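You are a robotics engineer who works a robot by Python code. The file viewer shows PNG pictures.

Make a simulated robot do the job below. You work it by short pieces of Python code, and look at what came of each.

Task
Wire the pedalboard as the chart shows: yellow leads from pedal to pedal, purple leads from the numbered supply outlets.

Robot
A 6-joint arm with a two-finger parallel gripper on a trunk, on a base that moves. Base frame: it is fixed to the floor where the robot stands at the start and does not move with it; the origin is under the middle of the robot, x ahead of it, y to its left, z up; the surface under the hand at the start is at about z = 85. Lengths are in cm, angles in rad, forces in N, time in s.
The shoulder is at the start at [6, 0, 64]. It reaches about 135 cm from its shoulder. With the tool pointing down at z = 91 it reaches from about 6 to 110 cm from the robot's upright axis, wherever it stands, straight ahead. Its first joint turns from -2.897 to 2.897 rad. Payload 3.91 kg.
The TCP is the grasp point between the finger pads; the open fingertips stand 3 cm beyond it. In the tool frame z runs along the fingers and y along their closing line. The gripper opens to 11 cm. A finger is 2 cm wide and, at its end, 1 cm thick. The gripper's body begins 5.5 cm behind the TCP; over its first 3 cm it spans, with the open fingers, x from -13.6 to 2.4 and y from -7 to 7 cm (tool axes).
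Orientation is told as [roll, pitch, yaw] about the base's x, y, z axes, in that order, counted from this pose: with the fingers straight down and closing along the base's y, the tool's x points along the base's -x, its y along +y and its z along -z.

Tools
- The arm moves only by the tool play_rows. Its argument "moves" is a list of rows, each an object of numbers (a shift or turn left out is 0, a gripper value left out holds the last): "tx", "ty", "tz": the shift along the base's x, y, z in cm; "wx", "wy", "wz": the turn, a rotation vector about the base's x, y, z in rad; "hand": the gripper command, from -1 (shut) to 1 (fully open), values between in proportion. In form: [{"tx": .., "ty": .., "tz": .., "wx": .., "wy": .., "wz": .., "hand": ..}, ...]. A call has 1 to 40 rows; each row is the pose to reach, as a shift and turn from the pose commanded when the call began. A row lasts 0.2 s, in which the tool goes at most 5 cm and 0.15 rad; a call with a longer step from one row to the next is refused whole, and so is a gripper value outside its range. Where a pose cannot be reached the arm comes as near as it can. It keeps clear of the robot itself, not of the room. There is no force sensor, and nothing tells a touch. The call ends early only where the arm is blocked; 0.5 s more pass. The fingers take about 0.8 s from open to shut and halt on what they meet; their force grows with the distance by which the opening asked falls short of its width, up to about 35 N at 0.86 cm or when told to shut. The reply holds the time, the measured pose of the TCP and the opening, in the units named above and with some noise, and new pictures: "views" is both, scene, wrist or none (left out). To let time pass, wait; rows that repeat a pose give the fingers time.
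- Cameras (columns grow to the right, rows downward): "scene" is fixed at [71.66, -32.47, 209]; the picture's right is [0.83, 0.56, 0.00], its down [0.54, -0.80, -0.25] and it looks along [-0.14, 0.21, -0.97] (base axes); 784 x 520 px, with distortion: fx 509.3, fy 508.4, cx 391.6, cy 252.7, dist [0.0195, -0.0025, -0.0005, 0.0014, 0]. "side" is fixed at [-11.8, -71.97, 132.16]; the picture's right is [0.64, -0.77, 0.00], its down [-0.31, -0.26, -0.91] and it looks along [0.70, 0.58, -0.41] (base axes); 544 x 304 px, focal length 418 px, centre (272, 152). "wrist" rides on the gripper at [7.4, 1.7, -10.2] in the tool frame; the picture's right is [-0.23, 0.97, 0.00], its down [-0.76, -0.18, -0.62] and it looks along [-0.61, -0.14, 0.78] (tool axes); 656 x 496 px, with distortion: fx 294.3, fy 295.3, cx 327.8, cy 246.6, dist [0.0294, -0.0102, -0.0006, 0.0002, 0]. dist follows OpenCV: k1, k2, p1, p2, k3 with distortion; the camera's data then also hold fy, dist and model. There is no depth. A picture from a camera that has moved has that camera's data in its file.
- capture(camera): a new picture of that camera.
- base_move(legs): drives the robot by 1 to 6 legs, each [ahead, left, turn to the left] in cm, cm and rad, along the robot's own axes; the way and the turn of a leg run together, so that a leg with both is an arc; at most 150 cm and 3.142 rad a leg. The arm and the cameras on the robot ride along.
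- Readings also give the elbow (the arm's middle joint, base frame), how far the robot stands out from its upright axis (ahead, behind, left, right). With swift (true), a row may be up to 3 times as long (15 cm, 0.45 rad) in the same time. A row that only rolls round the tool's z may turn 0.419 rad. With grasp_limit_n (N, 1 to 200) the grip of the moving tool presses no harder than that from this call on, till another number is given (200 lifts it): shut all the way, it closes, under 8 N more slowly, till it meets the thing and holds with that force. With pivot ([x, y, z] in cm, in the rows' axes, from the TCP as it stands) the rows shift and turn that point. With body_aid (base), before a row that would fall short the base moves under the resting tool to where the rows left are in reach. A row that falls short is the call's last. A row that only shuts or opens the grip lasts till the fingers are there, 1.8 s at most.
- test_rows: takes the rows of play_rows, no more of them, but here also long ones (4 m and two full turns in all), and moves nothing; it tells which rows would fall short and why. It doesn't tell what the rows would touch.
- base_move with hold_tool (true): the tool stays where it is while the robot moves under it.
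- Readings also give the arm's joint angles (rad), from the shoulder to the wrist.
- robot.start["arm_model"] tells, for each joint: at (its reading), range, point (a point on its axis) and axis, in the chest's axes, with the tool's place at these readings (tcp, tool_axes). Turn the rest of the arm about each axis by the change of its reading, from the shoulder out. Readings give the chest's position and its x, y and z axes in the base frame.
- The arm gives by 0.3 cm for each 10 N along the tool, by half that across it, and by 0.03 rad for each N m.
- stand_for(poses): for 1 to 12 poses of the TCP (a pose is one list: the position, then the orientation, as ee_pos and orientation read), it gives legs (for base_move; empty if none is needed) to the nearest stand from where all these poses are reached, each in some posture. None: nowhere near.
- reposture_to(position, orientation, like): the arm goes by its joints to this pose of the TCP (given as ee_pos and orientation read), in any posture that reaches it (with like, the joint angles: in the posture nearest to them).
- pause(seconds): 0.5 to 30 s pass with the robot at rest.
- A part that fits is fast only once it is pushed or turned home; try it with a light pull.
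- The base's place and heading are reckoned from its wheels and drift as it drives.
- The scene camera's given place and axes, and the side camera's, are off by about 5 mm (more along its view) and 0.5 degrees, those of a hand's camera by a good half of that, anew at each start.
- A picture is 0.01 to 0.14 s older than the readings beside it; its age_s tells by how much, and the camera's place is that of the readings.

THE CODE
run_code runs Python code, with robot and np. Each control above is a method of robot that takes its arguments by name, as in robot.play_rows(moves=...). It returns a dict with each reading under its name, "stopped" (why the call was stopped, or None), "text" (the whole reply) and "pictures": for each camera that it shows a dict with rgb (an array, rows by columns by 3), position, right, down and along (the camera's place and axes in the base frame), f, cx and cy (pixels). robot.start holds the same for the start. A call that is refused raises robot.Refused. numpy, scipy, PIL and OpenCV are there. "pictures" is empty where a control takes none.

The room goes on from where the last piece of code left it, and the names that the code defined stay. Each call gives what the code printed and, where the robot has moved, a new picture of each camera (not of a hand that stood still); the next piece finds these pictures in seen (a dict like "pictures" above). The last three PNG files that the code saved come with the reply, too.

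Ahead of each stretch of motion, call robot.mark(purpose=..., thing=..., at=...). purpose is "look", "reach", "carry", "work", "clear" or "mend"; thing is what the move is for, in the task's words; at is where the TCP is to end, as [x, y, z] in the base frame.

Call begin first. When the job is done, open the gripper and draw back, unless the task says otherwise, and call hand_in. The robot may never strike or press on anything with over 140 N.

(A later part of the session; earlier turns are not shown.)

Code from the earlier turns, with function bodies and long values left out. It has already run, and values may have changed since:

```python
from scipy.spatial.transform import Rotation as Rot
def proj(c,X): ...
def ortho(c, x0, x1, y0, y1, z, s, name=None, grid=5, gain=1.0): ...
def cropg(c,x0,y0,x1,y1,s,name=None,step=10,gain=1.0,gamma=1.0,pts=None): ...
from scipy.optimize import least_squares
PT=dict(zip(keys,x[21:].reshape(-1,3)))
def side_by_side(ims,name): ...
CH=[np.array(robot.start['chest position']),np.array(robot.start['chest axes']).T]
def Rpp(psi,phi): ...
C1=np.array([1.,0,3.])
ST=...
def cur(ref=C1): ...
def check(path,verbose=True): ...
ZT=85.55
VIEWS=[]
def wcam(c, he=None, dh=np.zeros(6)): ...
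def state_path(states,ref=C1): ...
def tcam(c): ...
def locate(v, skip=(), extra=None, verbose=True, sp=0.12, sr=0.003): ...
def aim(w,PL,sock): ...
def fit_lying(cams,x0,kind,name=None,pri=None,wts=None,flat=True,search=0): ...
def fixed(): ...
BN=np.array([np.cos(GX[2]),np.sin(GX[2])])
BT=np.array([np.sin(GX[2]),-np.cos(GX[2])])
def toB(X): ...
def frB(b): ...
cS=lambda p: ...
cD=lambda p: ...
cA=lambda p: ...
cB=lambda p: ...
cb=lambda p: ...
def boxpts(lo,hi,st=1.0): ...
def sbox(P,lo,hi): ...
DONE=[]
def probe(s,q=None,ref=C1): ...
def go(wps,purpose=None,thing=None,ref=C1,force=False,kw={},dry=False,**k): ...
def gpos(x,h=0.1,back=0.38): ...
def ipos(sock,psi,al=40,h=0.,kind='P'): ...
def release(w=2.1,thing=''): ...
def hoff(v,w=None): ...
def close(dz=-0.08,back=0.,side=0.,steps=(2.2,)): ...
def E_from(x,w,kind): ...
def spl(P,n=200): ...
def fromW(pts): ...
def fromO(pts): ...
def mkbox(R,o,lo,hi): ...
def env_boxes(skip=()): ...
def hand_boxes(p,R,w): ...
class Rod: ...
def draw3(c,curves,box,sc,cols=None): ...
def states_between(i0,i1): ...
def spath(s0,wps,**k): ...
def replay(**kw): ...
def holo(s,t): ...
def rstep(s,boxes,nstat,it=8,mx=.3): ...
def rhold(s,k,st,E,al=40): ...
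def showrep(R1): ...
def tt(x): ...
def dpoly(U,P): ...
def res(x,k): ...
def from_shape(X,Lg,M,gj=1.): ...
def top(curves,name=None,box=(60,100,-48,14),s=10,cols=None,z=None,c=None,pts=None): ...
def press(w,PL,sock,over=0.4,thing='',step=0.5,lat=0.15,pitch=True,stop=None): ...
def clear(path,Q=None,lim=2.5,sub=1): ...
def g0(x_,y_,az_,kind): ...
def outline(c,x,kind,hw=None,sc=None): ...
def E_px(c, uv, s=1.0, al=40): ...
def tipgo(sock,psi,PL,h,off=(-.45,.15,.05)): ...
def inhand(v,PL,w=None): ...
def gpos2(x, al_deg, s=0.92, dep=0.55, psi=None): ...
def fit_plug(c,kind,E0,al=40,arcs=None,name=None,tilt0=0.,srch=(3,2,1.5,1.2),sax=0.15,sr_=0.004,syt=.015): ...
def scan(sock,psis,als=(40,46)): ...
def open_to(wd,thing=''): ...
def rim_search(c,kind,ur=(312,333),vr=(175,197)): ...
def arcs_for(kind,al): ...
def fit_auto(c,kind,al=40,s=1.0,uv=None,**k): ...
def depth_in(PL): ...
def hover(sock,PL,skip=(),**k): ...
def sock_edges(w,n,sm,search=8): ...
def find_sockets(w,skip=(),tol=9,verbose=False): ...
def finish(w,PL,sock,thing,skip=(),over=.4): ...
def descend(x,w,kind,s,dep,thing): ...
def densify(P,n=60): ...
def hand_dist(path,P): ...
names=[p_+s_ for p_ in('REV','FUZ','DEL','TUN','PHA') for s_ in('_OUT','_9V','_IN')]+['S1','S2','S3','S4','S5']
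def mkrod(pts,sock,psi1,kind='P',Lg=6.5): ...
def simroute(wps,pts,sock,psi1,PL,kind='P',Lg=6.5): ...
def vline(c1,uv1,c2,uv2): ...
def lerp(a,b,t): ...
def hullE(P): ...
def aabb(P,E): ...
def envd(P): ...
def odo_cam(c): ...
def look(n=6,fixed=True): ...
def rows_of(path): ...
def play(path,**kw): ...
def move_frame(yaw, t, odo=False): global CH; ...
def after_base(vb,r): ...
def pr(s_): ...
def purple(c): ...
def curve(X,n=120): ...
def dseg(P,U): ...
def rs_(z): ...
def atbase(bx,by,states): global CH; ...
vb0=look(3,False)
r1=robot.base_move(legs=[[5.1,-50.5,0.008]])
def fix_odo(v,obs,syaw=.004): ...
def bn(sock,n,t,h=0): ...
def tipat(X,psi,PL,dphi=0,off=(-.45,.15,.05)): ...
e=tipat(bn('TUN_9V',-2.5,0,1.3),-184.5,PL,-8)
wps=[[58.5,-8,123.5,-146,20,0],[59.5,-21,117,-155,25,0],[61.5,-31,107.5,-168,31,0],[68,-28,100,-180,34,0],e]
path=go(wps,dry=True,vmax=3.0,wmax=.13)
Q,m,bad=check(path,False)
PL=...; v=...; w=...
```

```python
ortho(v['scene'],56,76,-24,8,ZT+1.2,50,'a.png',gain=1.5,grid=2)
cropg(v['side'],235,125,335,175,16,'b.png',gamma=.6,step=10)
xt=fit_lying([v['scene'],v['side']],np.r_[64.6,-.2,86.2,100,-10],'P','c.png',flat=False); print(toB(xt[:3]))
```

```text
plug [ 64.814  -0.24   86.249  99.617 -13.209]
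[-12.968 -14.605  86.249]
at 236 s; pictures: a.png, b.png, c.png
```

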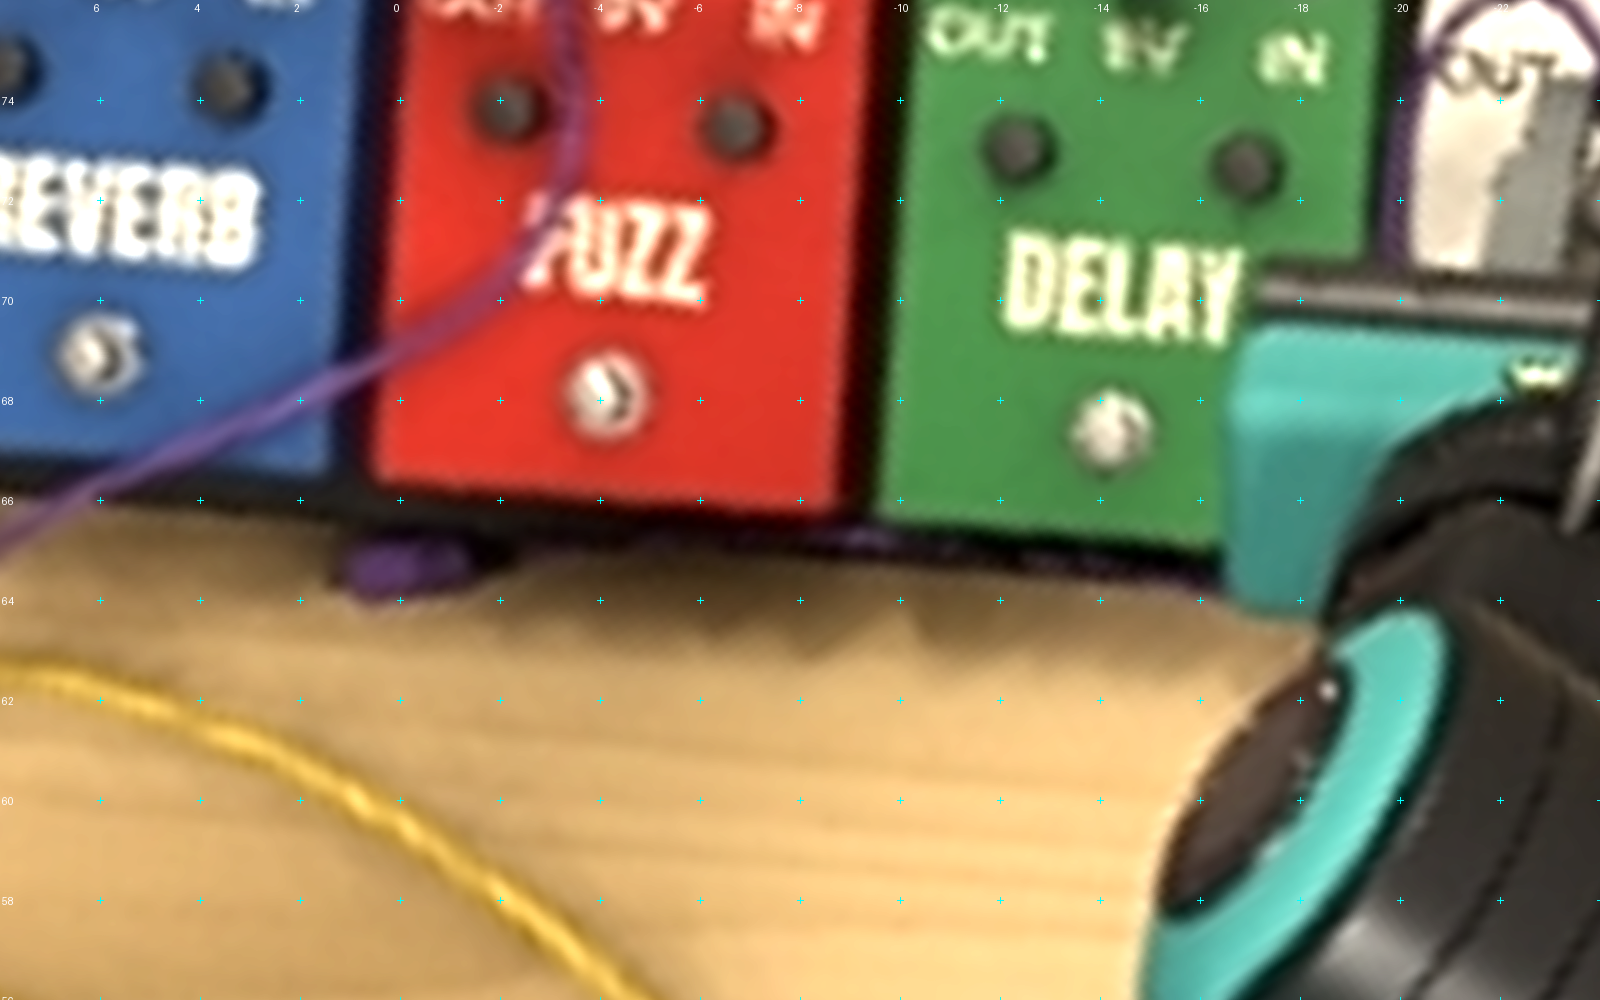

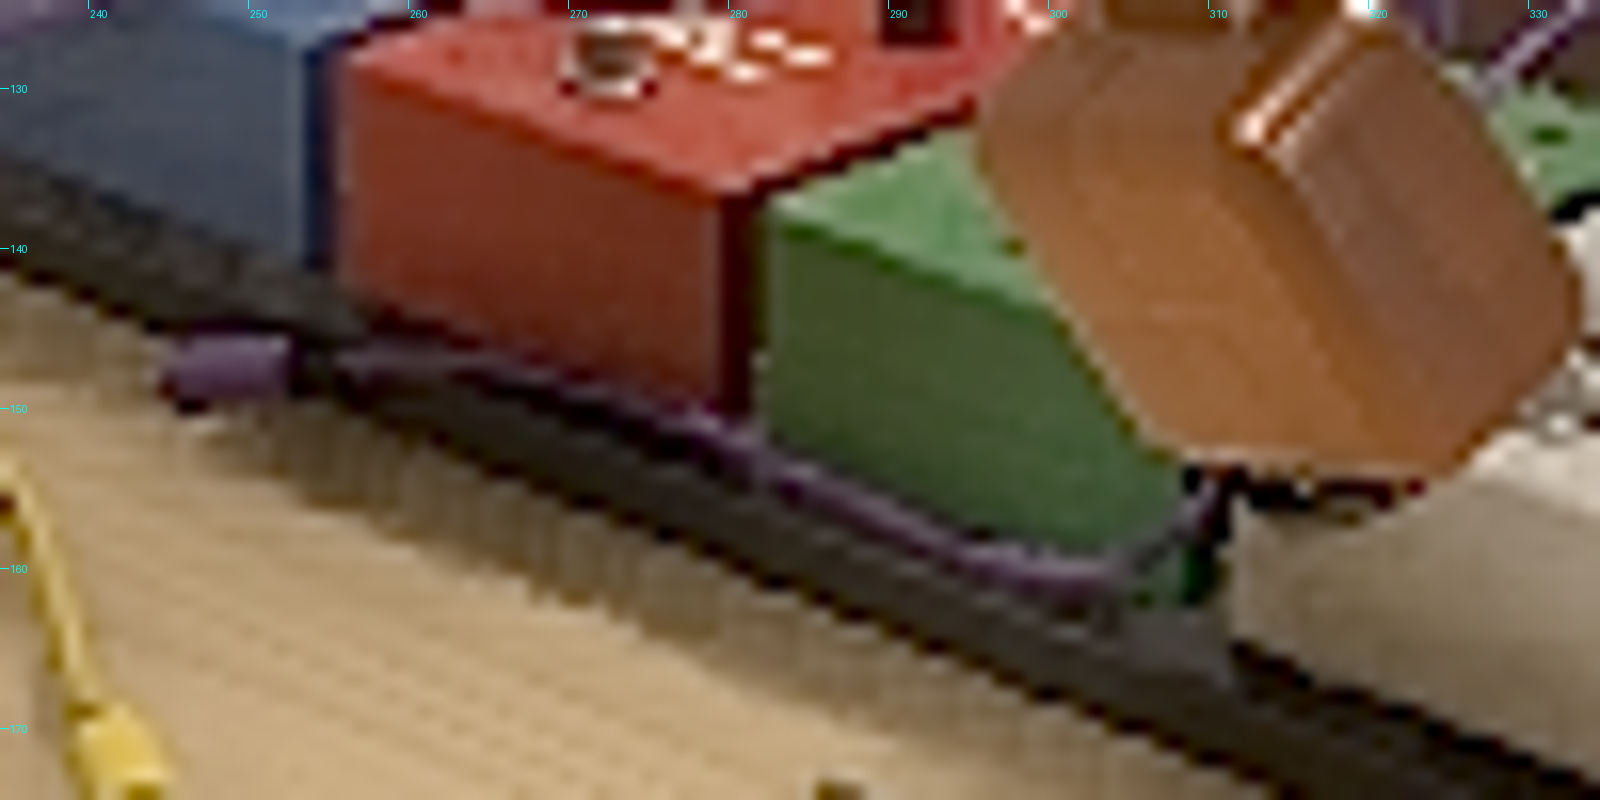

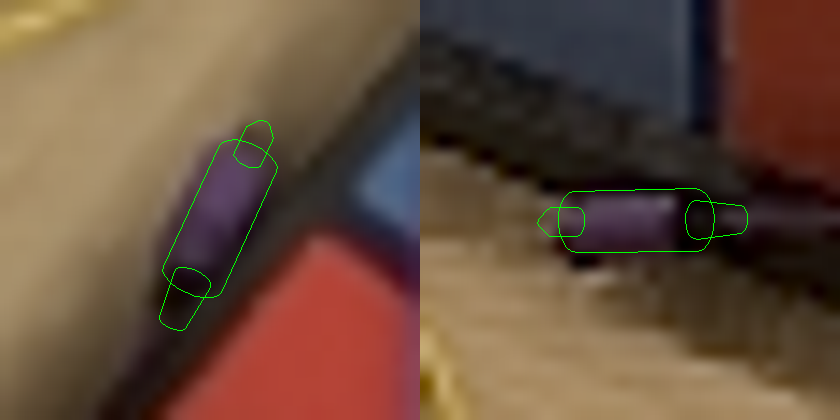

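```python
p,R=w['hand']; offt=p+R@PL['tip']-(ST['p']+ST['R']@PL['tip']); print(offt)
pts_=[(-2.52,-.05,.75),(-2.52,0,.3),(-2.45,.02,.16),(-1.7,.35,.15),(-.8,.75,.15),(.2,1.1,.15),(1.2,1.4,.15),(2.0,1.6,.13),(2.45,1.65,.08)]
c=cur(PL['tip'])
S=[np.r_[bn('TUN_9V',*q_)-offt,c[3:]] for q_ in pts_]
path=state_path(S,PL['tip']); print(check(path)[1],clear(path))
robot.mark(purpose='work',thing='slack of the PHASER 9V lead, pushed off the TUNER 9V socket',at=[float(t) for t in path[-1][0]])
play(path)
v=look(8); w,f=locate(v,skip=DONE+['TUN_9V'],sp=.3); aim(w,PL,'TUN_9V')
side_by_side([cropg(v['wrist'],200,20,480,290,3,gamma=.7,step=20),cropg(v['side'],320,100,410,165,10,gamma=.8,step=20)],'a.png')
```

```text
[-0.404  0.433  0.026]
rows 9 ikerr 0.01 margin [2.316 1.405 0.662 2.493 1.209 0.509] qend [0.533 0.028 1.814 0.359 0.788 2.492]
[2.316 1.405 0.662 2.493 1.209 0.509] {'finger-pedals': (1.3, 8), 'finger-knobs': (0.2, 1), 'copper-knobs': (1.7, 8), 'copper-pedals': (2.1, 8)}
t 238.2 ee-cmd [-0.437  0.237  0.029] dR [ 0.002  0.001 -0.003] grip 1.06 q [0.534 0.01  1.829 0.361 0.791 2.494]
view 93 camTCP-cmd [-0.491  0.311  0.174] dR [ 0.005  0.002 -0.001]
dh [-0.02   0.176 -0.017  0.     0.     0.003] {'FUZ_IN': [-0.0, 0.1], 'DEL_IN': [0.0, -0.0], 'PHA_OUT': [-0.0, -0.0], 'S1': [0.0, -0.0], 'S3': [-0.0, -0.0]}
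tip-socket [ 2.197 -1.754  0.206] axis [-0.137  0.008 -0.991] hand-cmd at tip [-0.521  0.514  0.153]
at 238 s; pictures: scene, wrist, side, a.png
```

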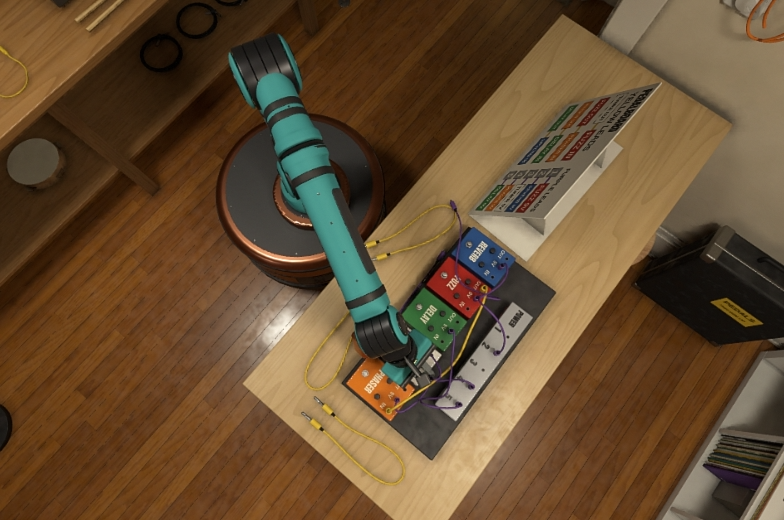

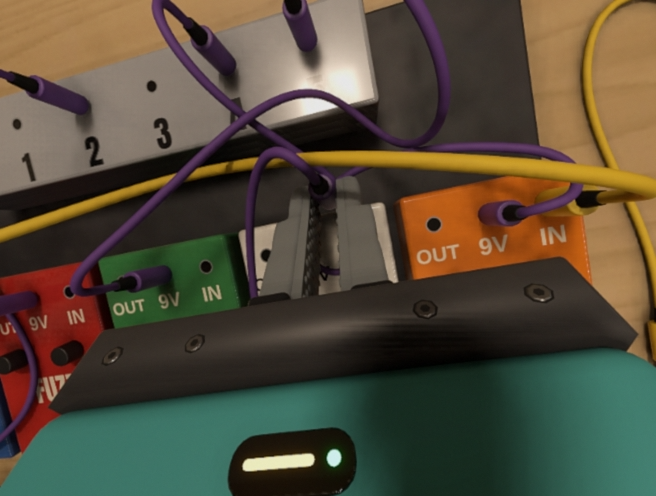

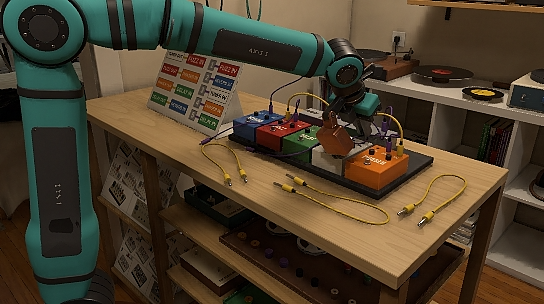

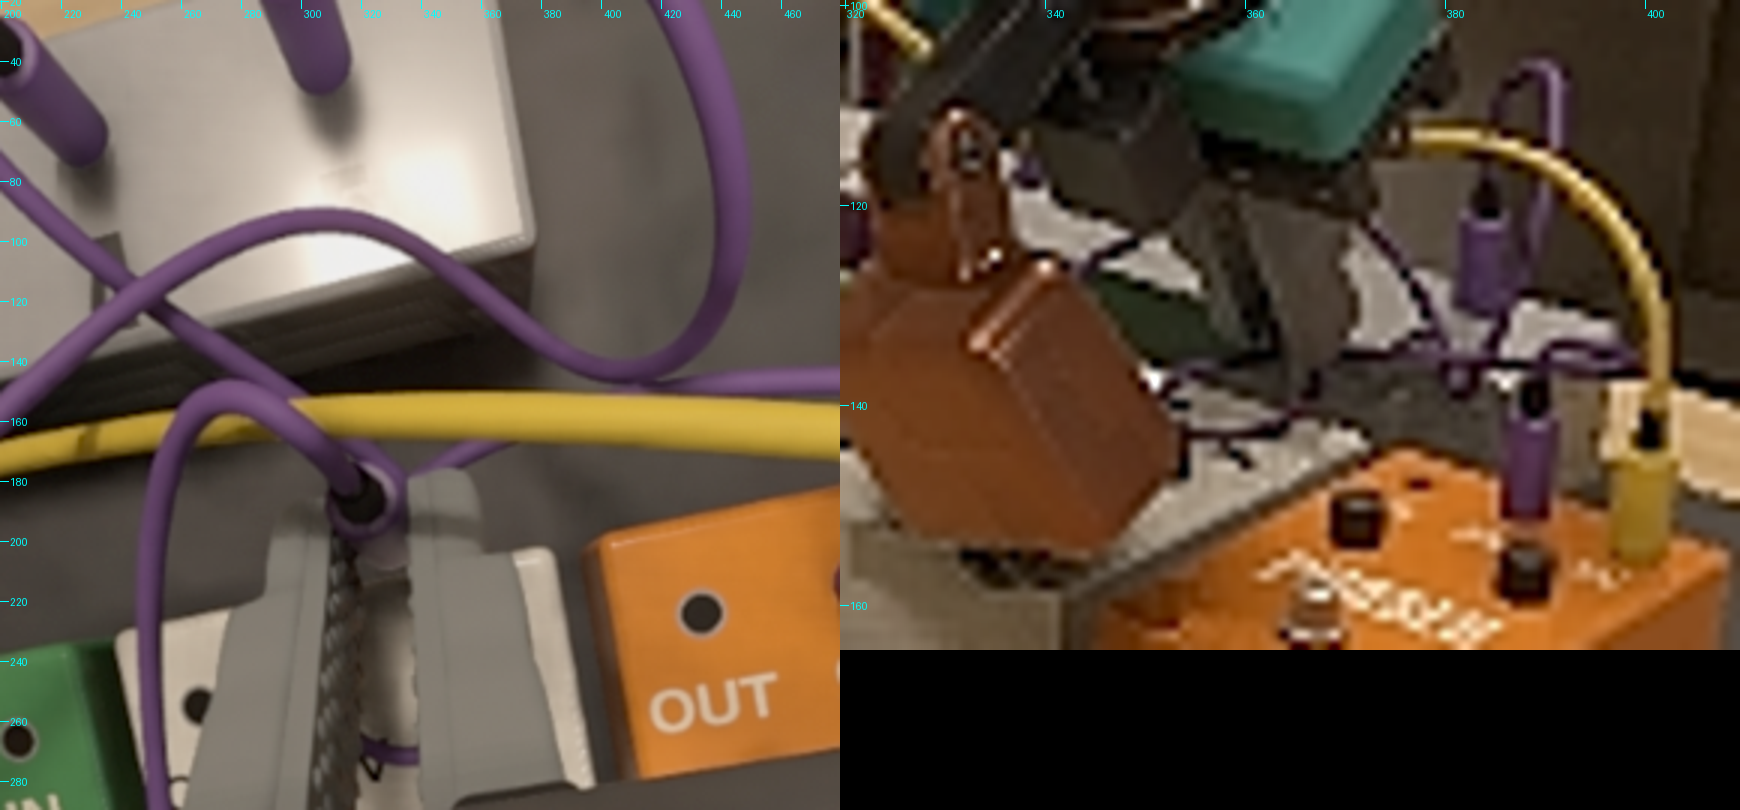

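```python
c=cur()
wps=[np.r_[c[:3]+[-1.2,.2,1.5],c[3:]],[72.5,-26,97.5,-184,34,0],[60,-25.5,105,-180,33,0],[47,-23,112.5,-175,32,0]]
go(wps,'mend','tail of the TUNER 9V lead, drawn clear of the board',vmax=3.0,wmax=.13)
v=look(4)
side_by_side([ortho(v['scene'],42,95,-45,20,ZT+1,14,gain=1.15),cropg(v['side'],200,60,400,200,5,gamma=.8,step=20)],'b.png')
cropg(v['wrist'],200,0,560,240,4,'a.png',gamma=.8,step=20)
```

```text
rows 15 ikerr 0.01 margin [1.913 1.063 0.67  2.38  0.593 0.507] qend [ 0.949 -0.403  1.846  0.482  1.414  2.092]
{'finger-pedals': (2.2, 0)}
t 241.7 ee-cmd [-0.33   0.3   -0.094] dR [ 0.005  0.002 -0.003] grip 1.06 q [ 0.956 -0.414  1.852  0.483  1.424  2.091]
view 94 camTCP-cmd [-0.418  0.242  0.108] dR [ 0.007  0.003 -0.002]
at 242 s; pictures: scene, wrist, side, b.png, a.png
```

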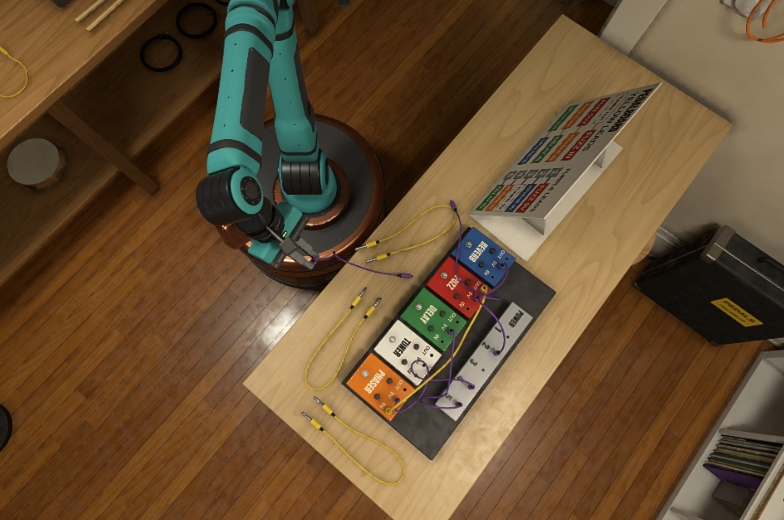

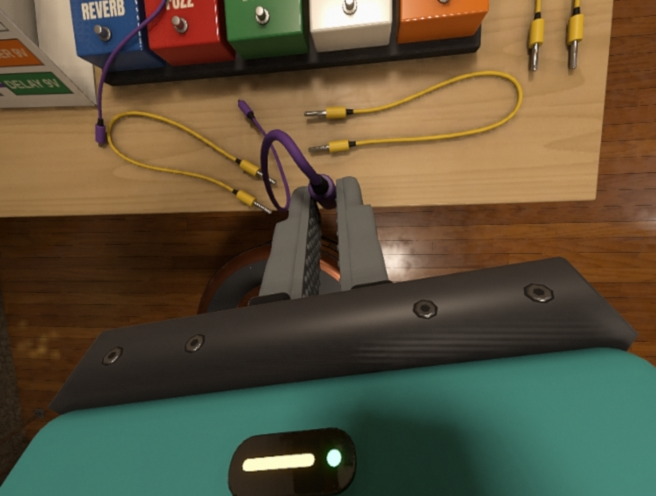

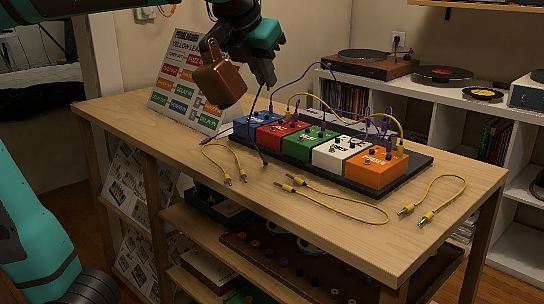

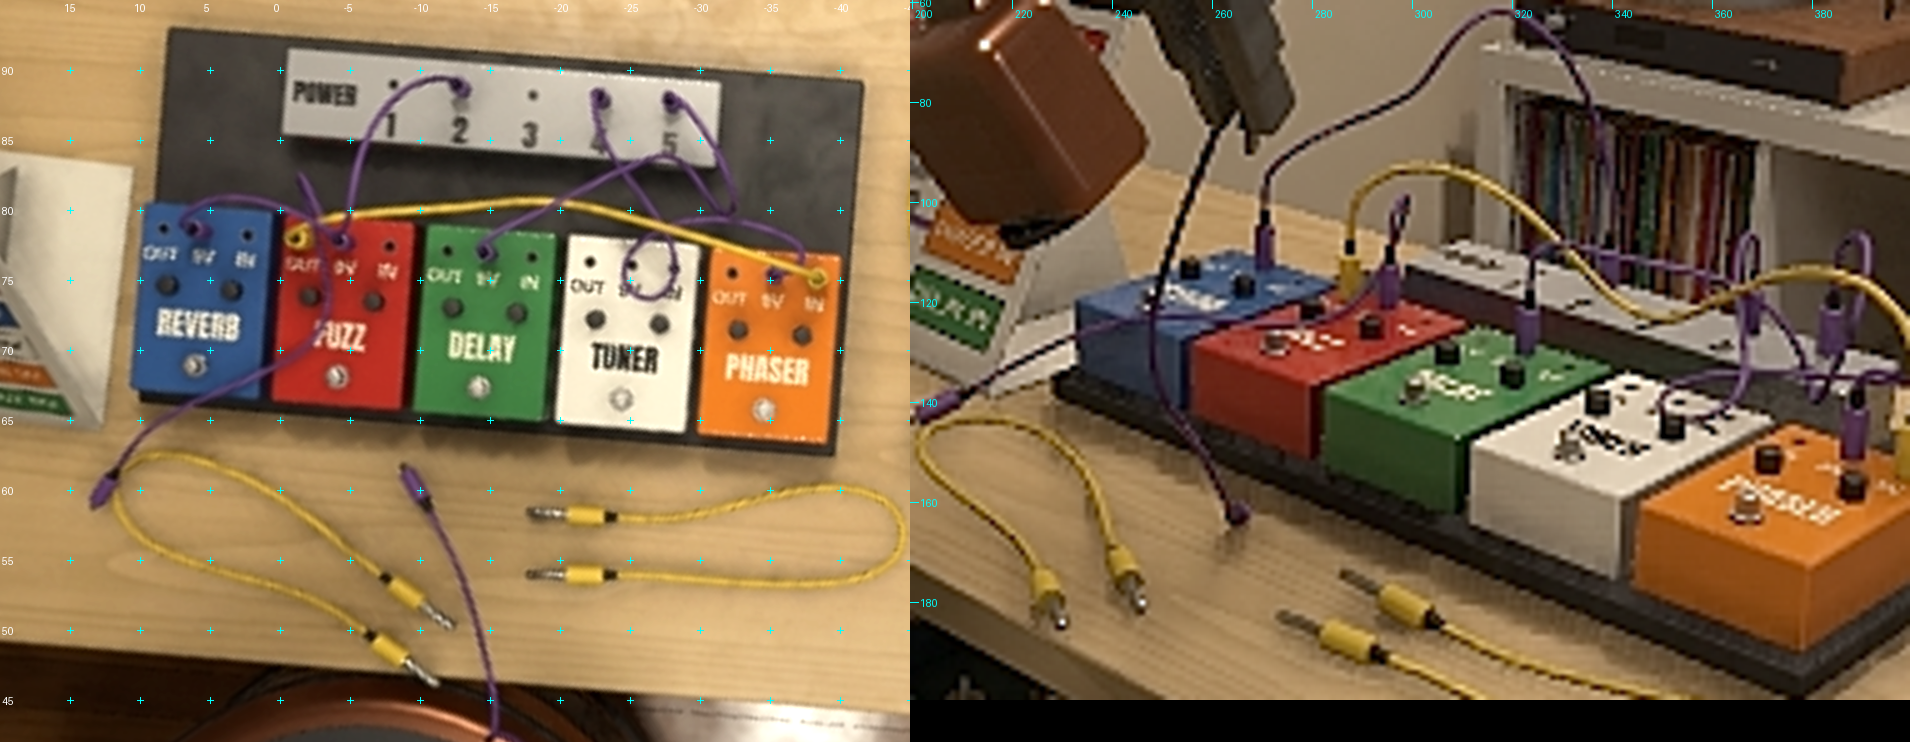

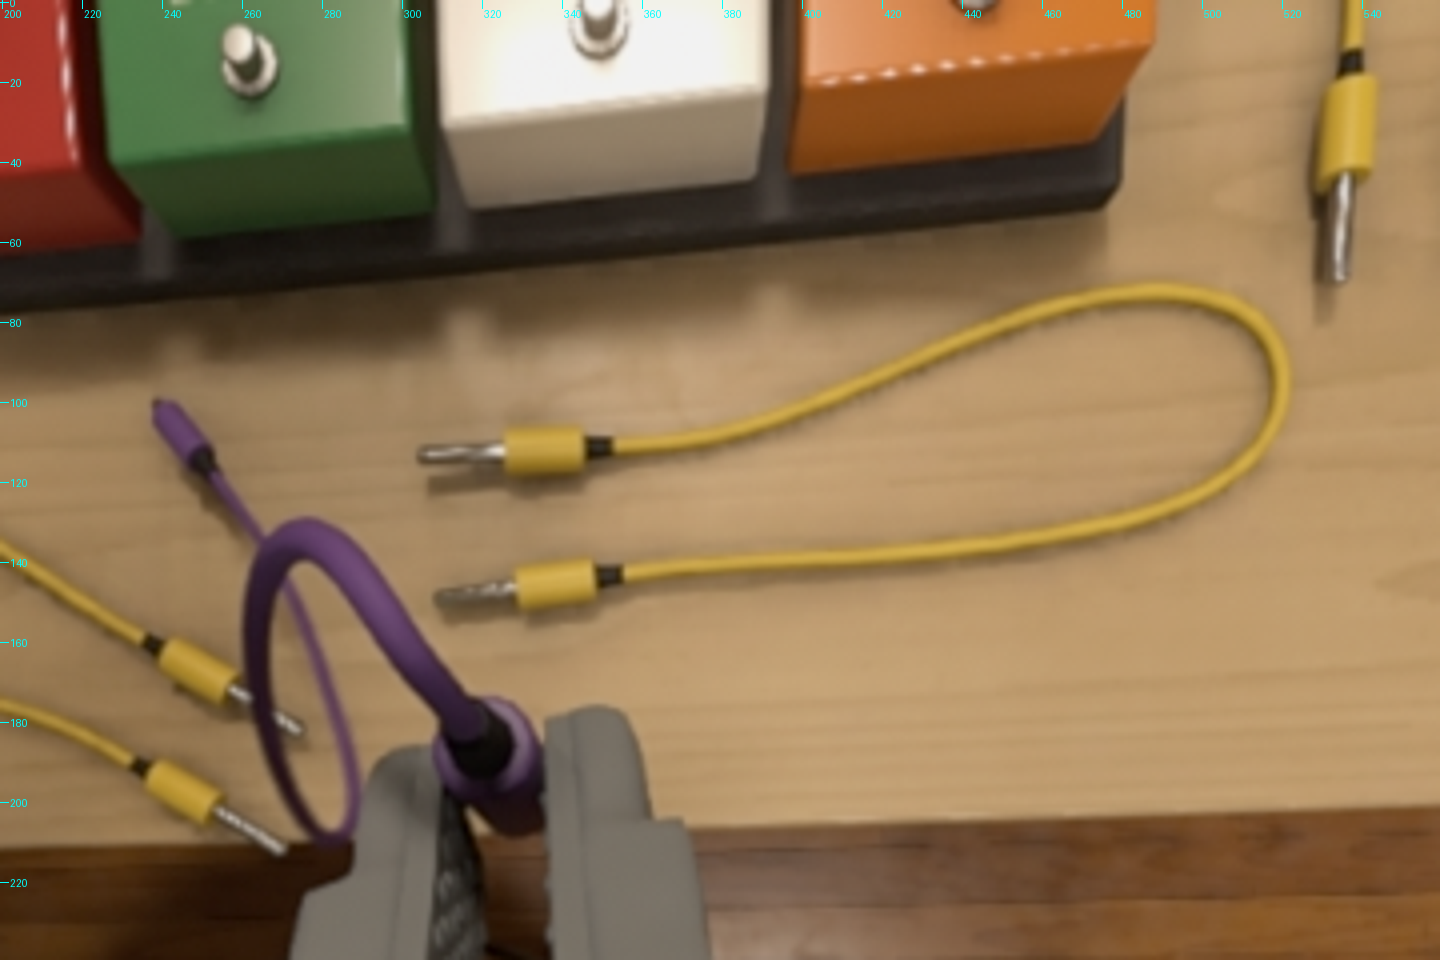

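```python
e=tipat(bn('TUN_9V',-2.55,0,0.9),-184.5,PL,-8,off=(-.43,.45,.08))
wps=[[43.5,-25,113.5,-177,32,0],[47,-31,110,-180,32,0],[57,-32,104.5,-183,33,0],[67.5,-28.5,99,-184,34,0],e]
go(wps,'carry','purple lead to TUNER 9V',vmax=3.0,wmax=.13)
v,w,PL=hover('TUN_9V',PL)
side_by_side([ortho(v['scene'],42,95,-45,20,ZT+1,14,gain=1.15),cropg(v['side'],220,60,400,200,6,gamma=.8,step=20)],'b.png')
```

```text
rows 17 ikerr 0.00 margin [1.791 1.052 0.67  2.363 0.543 0.518] qend [ 0.546 -0.06   1.892  0.36   0.805  2.484]
{'finger-knobs': (0.6, 16), 'finger-pedals': (2.0, 16)}
t 246.0 ee-cmd [-0.335  0.008 -0.045] dR [0.006 0.003 0.003] grip 1.06 q [ 0.55  -0.072  1.899  0.365  0.813  2.478]
view 95 camTCP-cmd [-0.46   0.08   0.067] dR [0.007 0.005 0.003]
E [ 1.446 -0.007  1.694] axial -0.18 tilt 1.4 ytilt 0.1 tip [-0.869 -0.003  4.318] {'front': (21, 0.1), 'rear': (48, 0.4), 'base': (29, 0.09)}
start [319.762 186.225] corner ahead of rear face 1.29, axis above corner 0.53
dh [0.139 0.158 0.071 0.    0.    0.002] {'DEL_OUT': [-0.1, 0.1], 'DEL_IN': [0.0, -0.0], 'PHA_OUT': [-0.0, -0.0], 'S1': [0.0, -0.0]}
tip-socket [-2.451  0.011  1.133] axis [-0.137  0.016 -0.99 ] hand-cmd at tip [-0.341  0.278  0.128]
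at 246 s; pictures: scene, wrist, side, a.png, b.png
```

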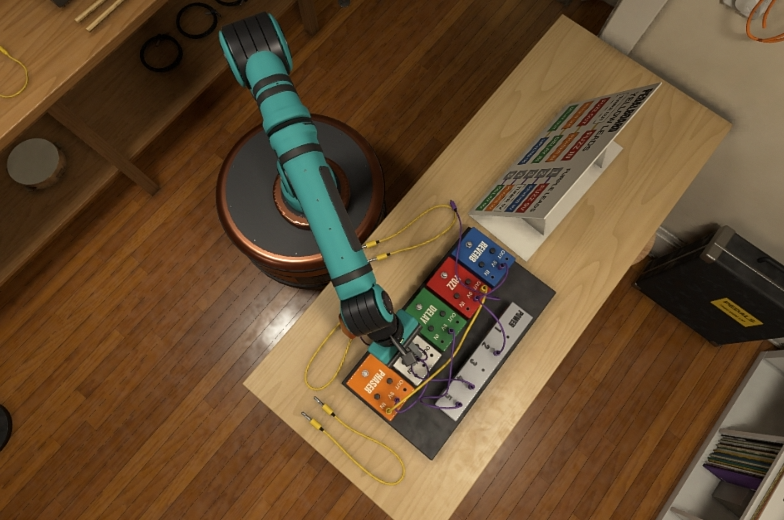

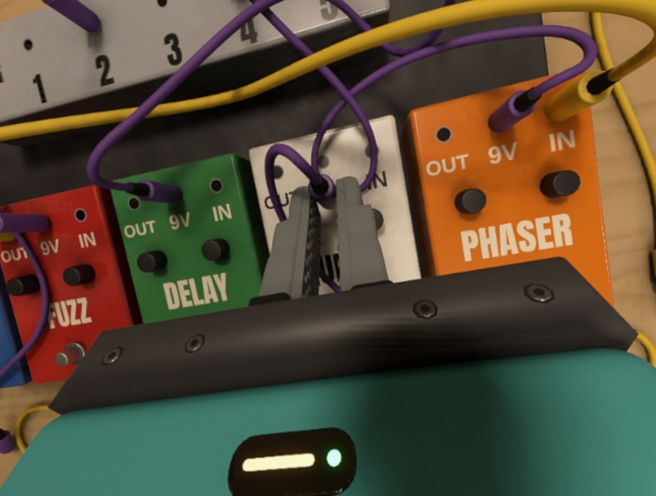

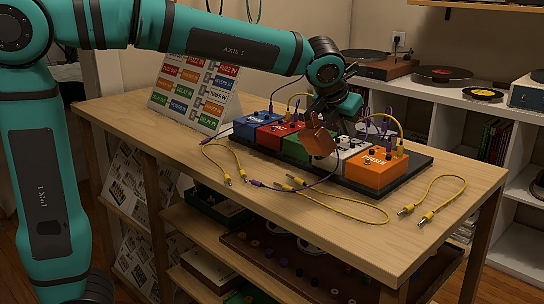

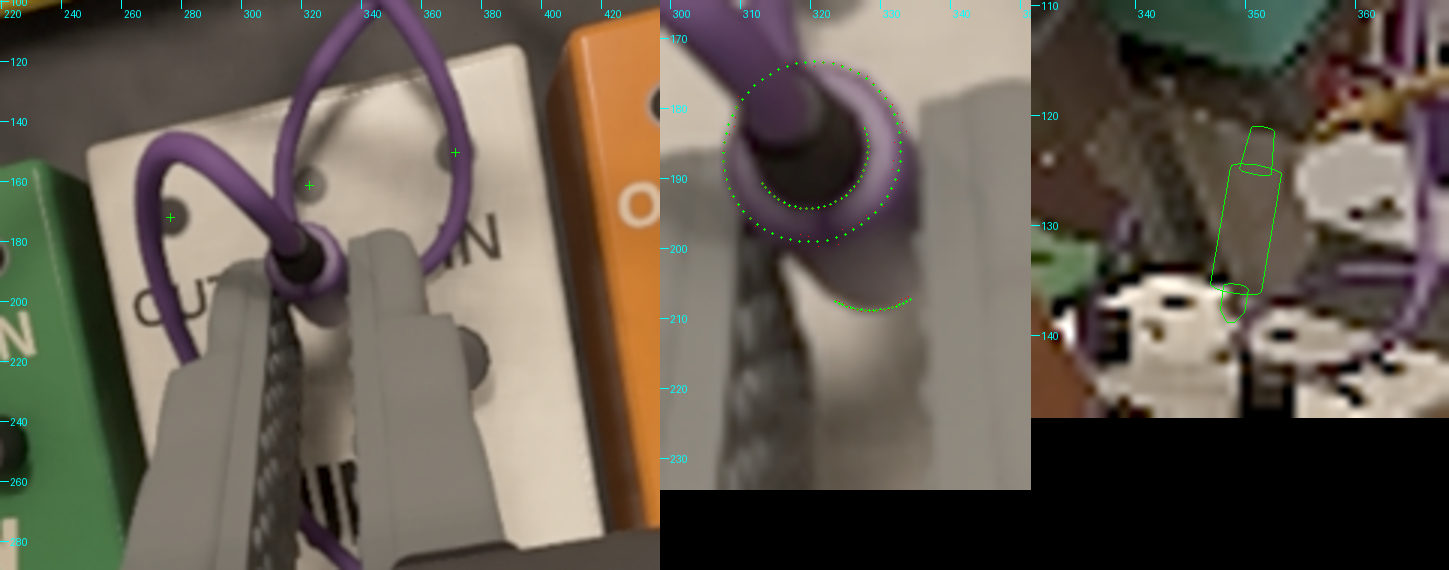

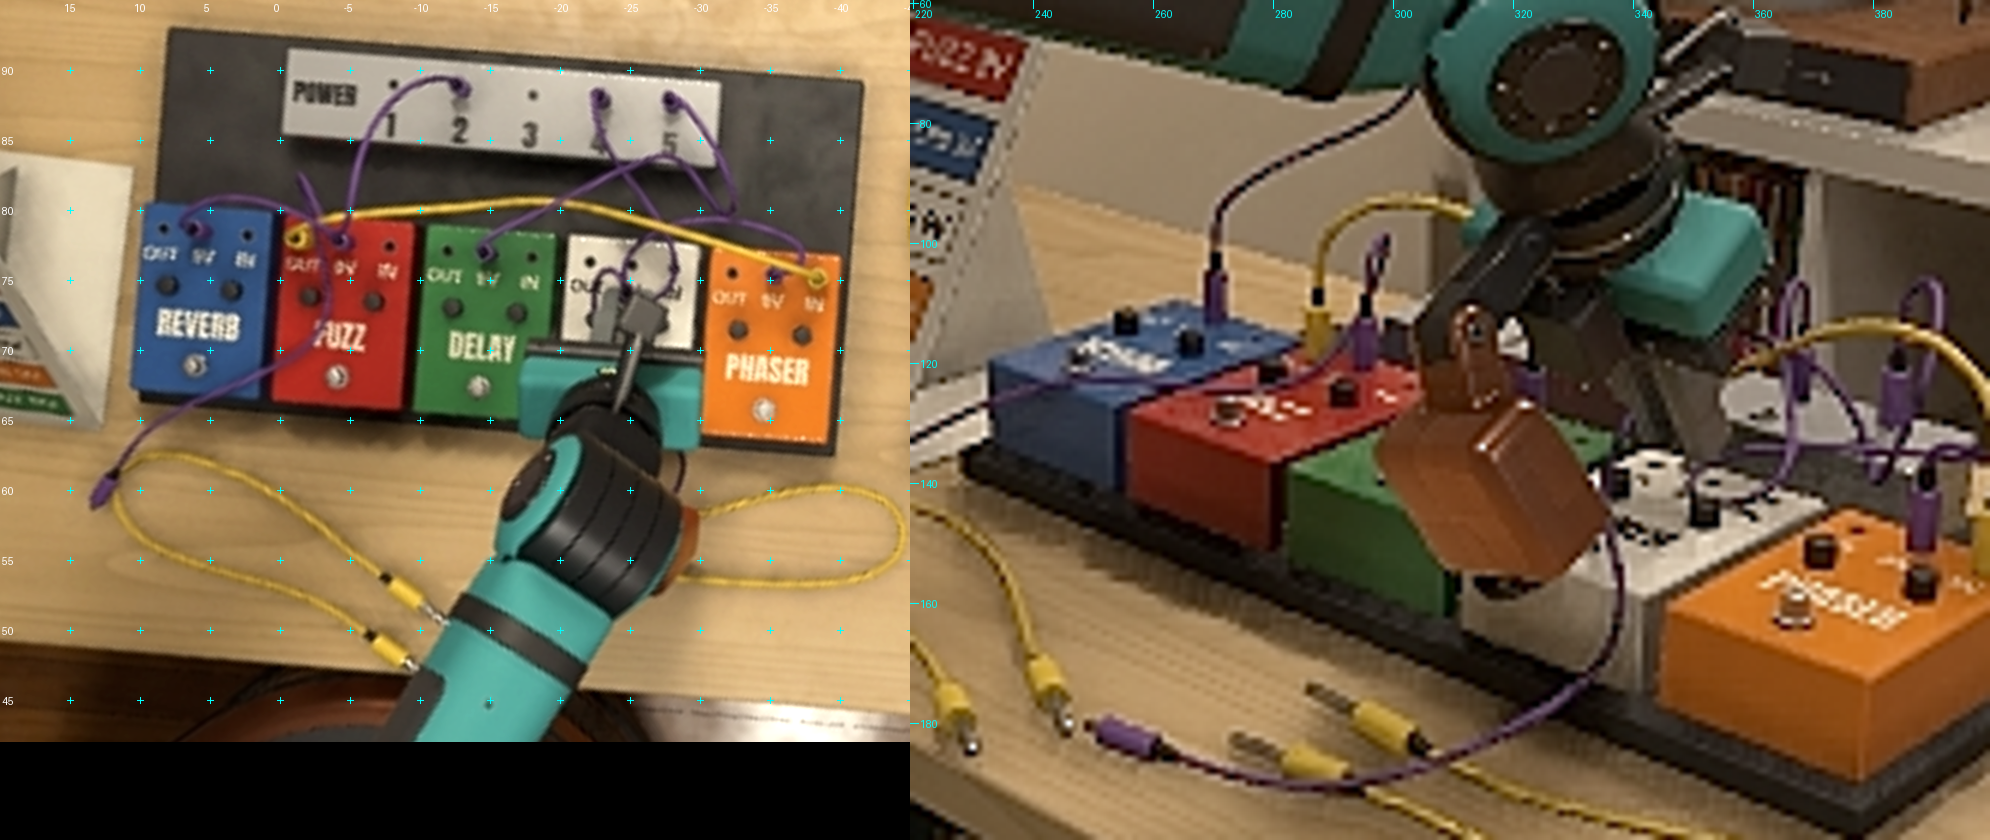

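```python
p,R=w['hand']; offt=p+R@PL['tip']-(ST['p']+ST['R']@PL['tip']); print(offt); z0=v['hand'][0][2]-ST['p'][2]
c=cur(PL['tip'])
S=[np.r_[bn('TUN_9V',*q_)-offt,c[3:]] for q_ in [(-2.6,0,.5),(-2.6,0,.1),(-2.6,0,-.08)]]
path=state_path(S,PL['tip']); print(clear(path))
robot.mark(purpose='work',thing='slack of the PHASER 9V lead, pushed off the TUNER 9V socket',at=[float(t) for t in path[-1][0]])
play(path)
v=look(8); w,f=locate(v,skip=DONE+['TUN_9V'],sp=.3); aim(w,PL,'TUN_9V'); print('give by joints',v['hand'][0][2]-ST['p'][2]-z0)
P2=fit_auto(v['wrist'],'P',al=PL['al'],s=1.2,uv=proj(tcam(v['wrist']),PL['E']),tilt0=PL['tilt'],sax=.3)
side_by_side([cropg(v['wrist'],220,100,440,290,3,gamma=.7,step=20),P2['im'],outline(v['side'],inhand(v,PL,w),'P')],'a.png')
```

```text
[-0.341  0.278  0.128]
{'finger-pedals': (0.8, 2), 'finger-knobs': (-0.1, 2)}
t 247.2 ee-cmd [-0.304  0.006 -0.003] dR [0.006 0.003 0.003] grip 1.06 q [ 0.548 -0.072  1.922  0.372  0.792  2.468]
view 96 camTCP-cmd [-0.402 -0.079  0.178] dR [0.007 0.004 0.003]
dh [ 0.072  0.281  0.018  0.    -0.     0.003] {'FUZ_IN': [0.1, 0.0], 'DEL_OUT': [-0.2, 0.0], 'DEL_IN': [-0.0, -0.0], 'TUN_IN': [0.3, -0.0], 'PHA_OUT': [-0.1, -0.0]}
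tip-socket [-2.597  0.164 -0.02 ] axis [-0.136  0.015 -0.991] hand-cmd at tip [-0.346  0.24   0.188]
give by joints 0.11155902148136931
E [1.561 0.03  1.45 ] axial -0.35 tilt 2.0 ytilt -0.0 tip [-0.781  0.029  4.05 ] {'front': (20, 0.08), 'rear': (43, 0.2), 'base': (29, 0.09)}
start [320.041 186.025] corner ahead of rear face 1.55, axis above corner 0.62
at 247 s; pictures: scene, wrist, side, a.png
```

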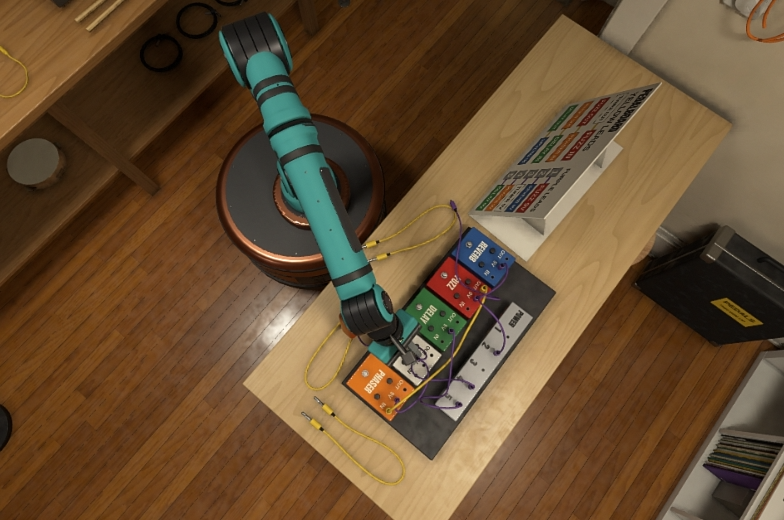

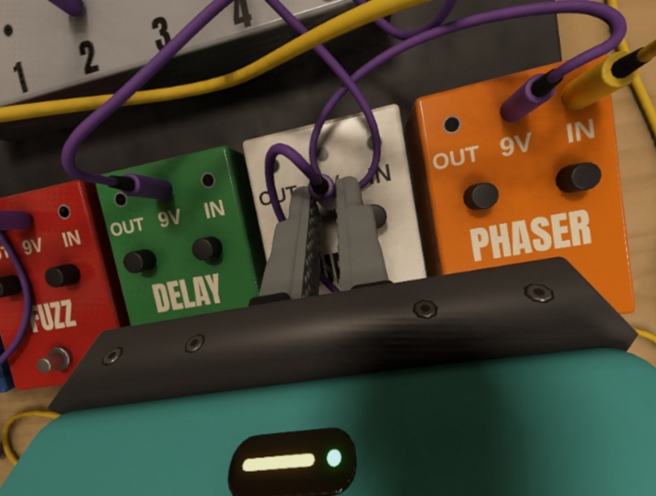

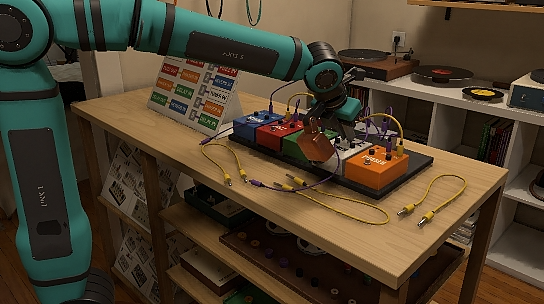

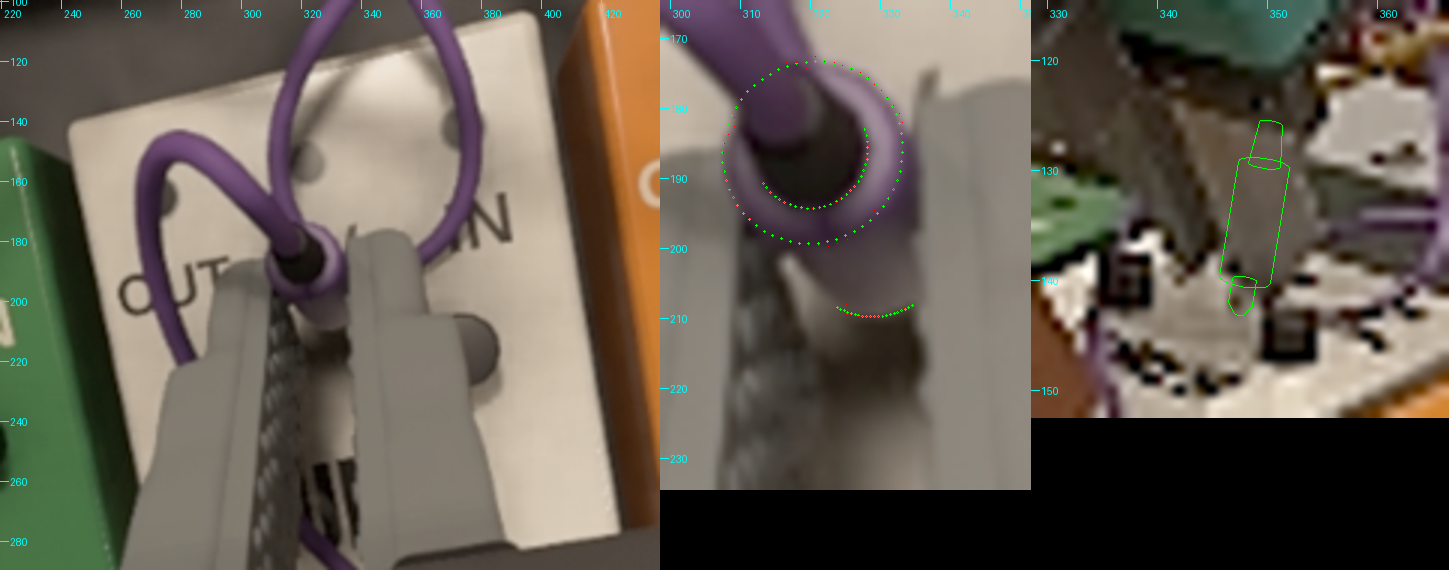

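```python
S=[np.r_[bn('TUN_9V',*q_)-offt,c[3:]] for q_ in [(-2.45,0,-.3),(-1.9,.25,-.3),(-1.1,.6,-.3)]]
play(state_path(S,PL['tip']))
v=look(8); w,f=locate(v,skip=DONE+['TUN_9V'],sp=.3); aim(w,PL,'TUN_9V'); print('give by joints',v['hand'][0][2]-ST['p'][2]-z0)
side_by_side([cropg(v['wrist'],220,80,440,290,3,gamma=.7,step=20),cropg(v['side'],325,110,390,160,14,gamma=.8,step=10)],'a.png')
```

```text
t 248.3 ee-cmd [-0.663  0.13   0.257] dR [0.006 0.003 0.003] grip 1.06 q [ 0.545 -0.047  1.897  0.37   0.792  2.473]
view 97 camTCP-cmd [-0.769  0.223  0.313] dR [0.009 0.005 0.003]
dh [ 0.205  0.192  0.085 -0.    -0.     0.004] {'DEL_OUT': [-0.0, 0.0], 'DEL_IN': [0.1, 0.1], 'TUN_IN': [-0.1, -0.0], 'PHA_OUT': [0.0, -0.0]}
tip-socket [-1.385 -0.329 -0.04 ] axis [-0.137  0.017 -0.99 ] hand-cmd at tip [-0.583  0.461  0.388]
give by joints 0.24603705929668251
at 248 s; pictures: scene, wrist, side, a.png
```

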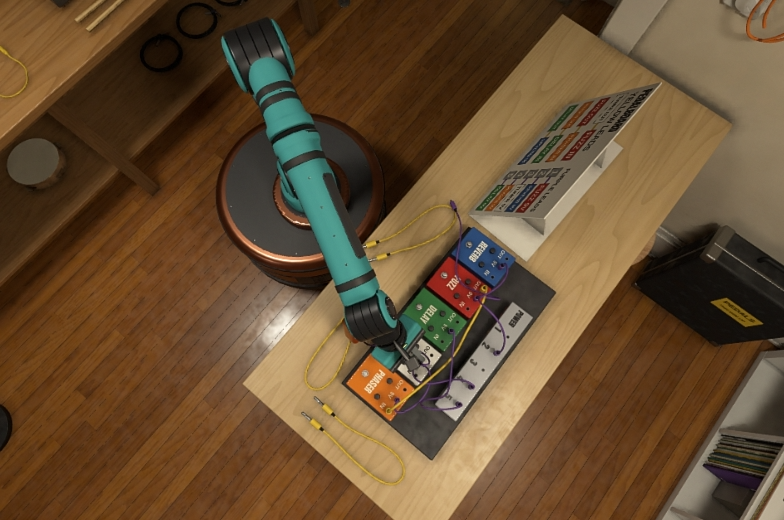

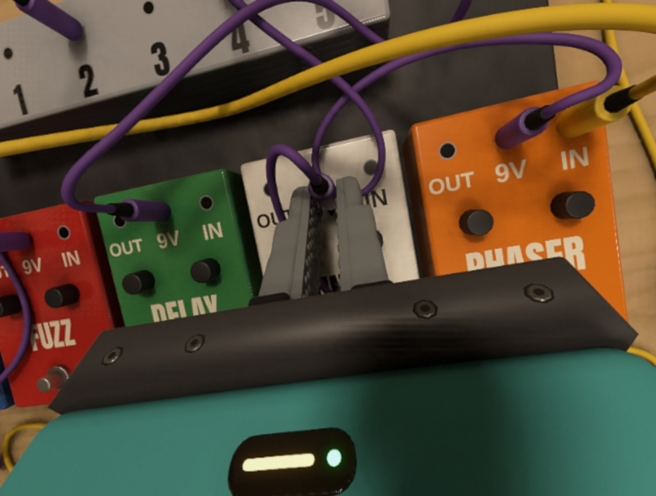

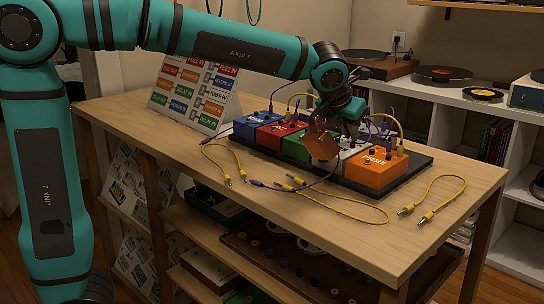

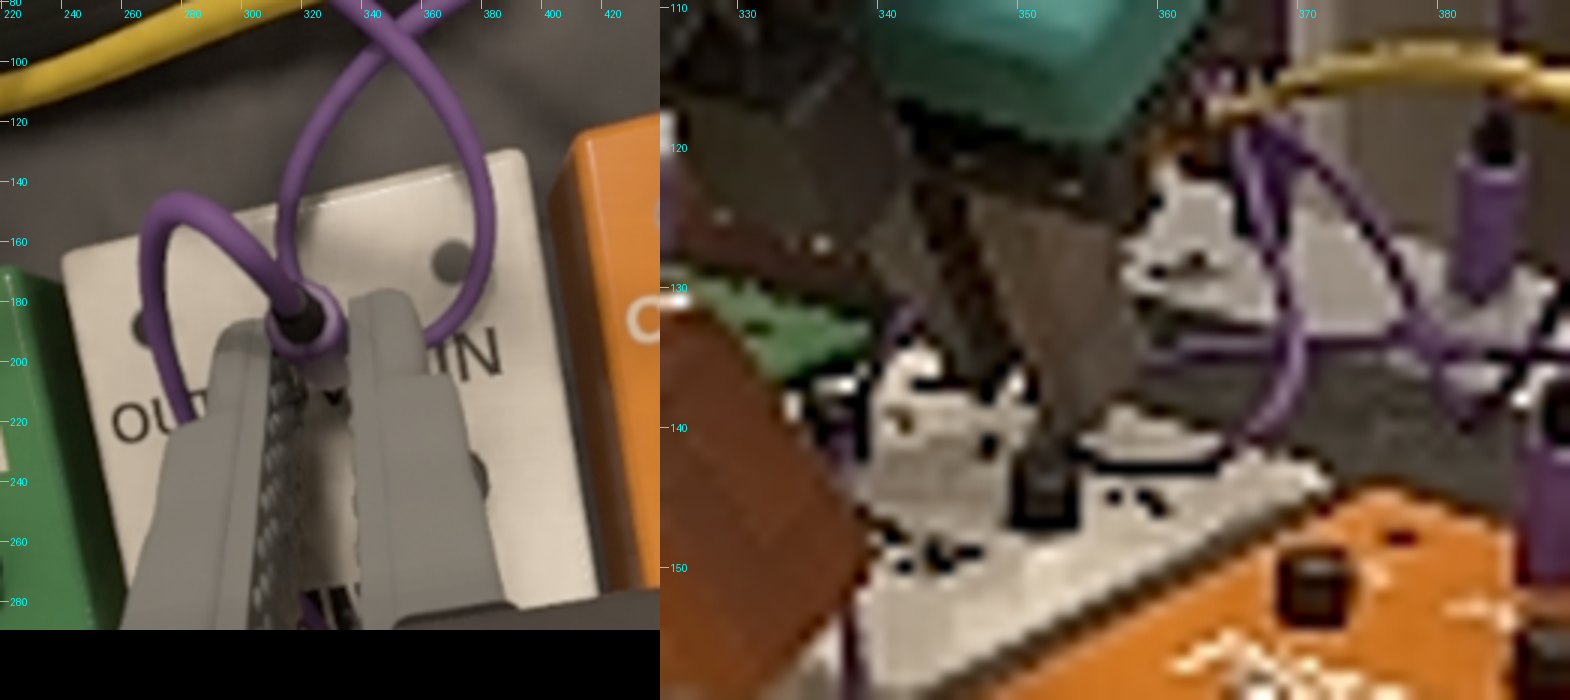

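```python
S=[np.r_[bn('TUN_9V',*q_)-offt,c[3:]] for q_ in [(-.7,.85,-.05),(.2,1.2,-.04),(1.1,1.4,-.04),(1.9,1.5,-.04),(2.6,1.5,-.1)]]
play(state_path(S,PL['tip']))
v=look(8); w,f=locate(v,skip=DONE+['TUN_9V'],sp=.3); aim(w,PL,'TUN_9V'); print('give by joints',v['hand'][0][2]-ST['p'][2]-z0)
side_by_side([cropg(v['wrist'],220,80,440,290,3,gamma=.7,step=20),cropg(v['side'],335,110,400,160,14,gamma=.8,step=10)],'a.png')
```

```text
t 249.8 ee-cmd [-0.453  0.17   0.047] dR [0.006 0.003 0.003] grip 1.06 q [0.531 0.016 1.831 0.36  0.791 2.494]
view 98 camTCP-cmd [-0.606  0.122  0.098] dR [0.006 0.004 0.004]
dh [0.191 0.189 0.04  0.002 0.002 0.002] {'FUZ_IN': [-0.1, 0.1], 'DEL_IN': [0.1, -0.1], 'PHA_OUT': [-0.0, 0.0], 'S1': [0.1, 0.0], 'S3': [-0.0, -0.1]}
tip-socket [ 2.38  -1.622 -0.101] axis [-0.138  0.016 -0.99 ] hand-cmd at tip [-0.437  0.353  0.127]
give by joints 0.03095056582485256
at 250 s; pictures: scene, wrist, side, a.png
```

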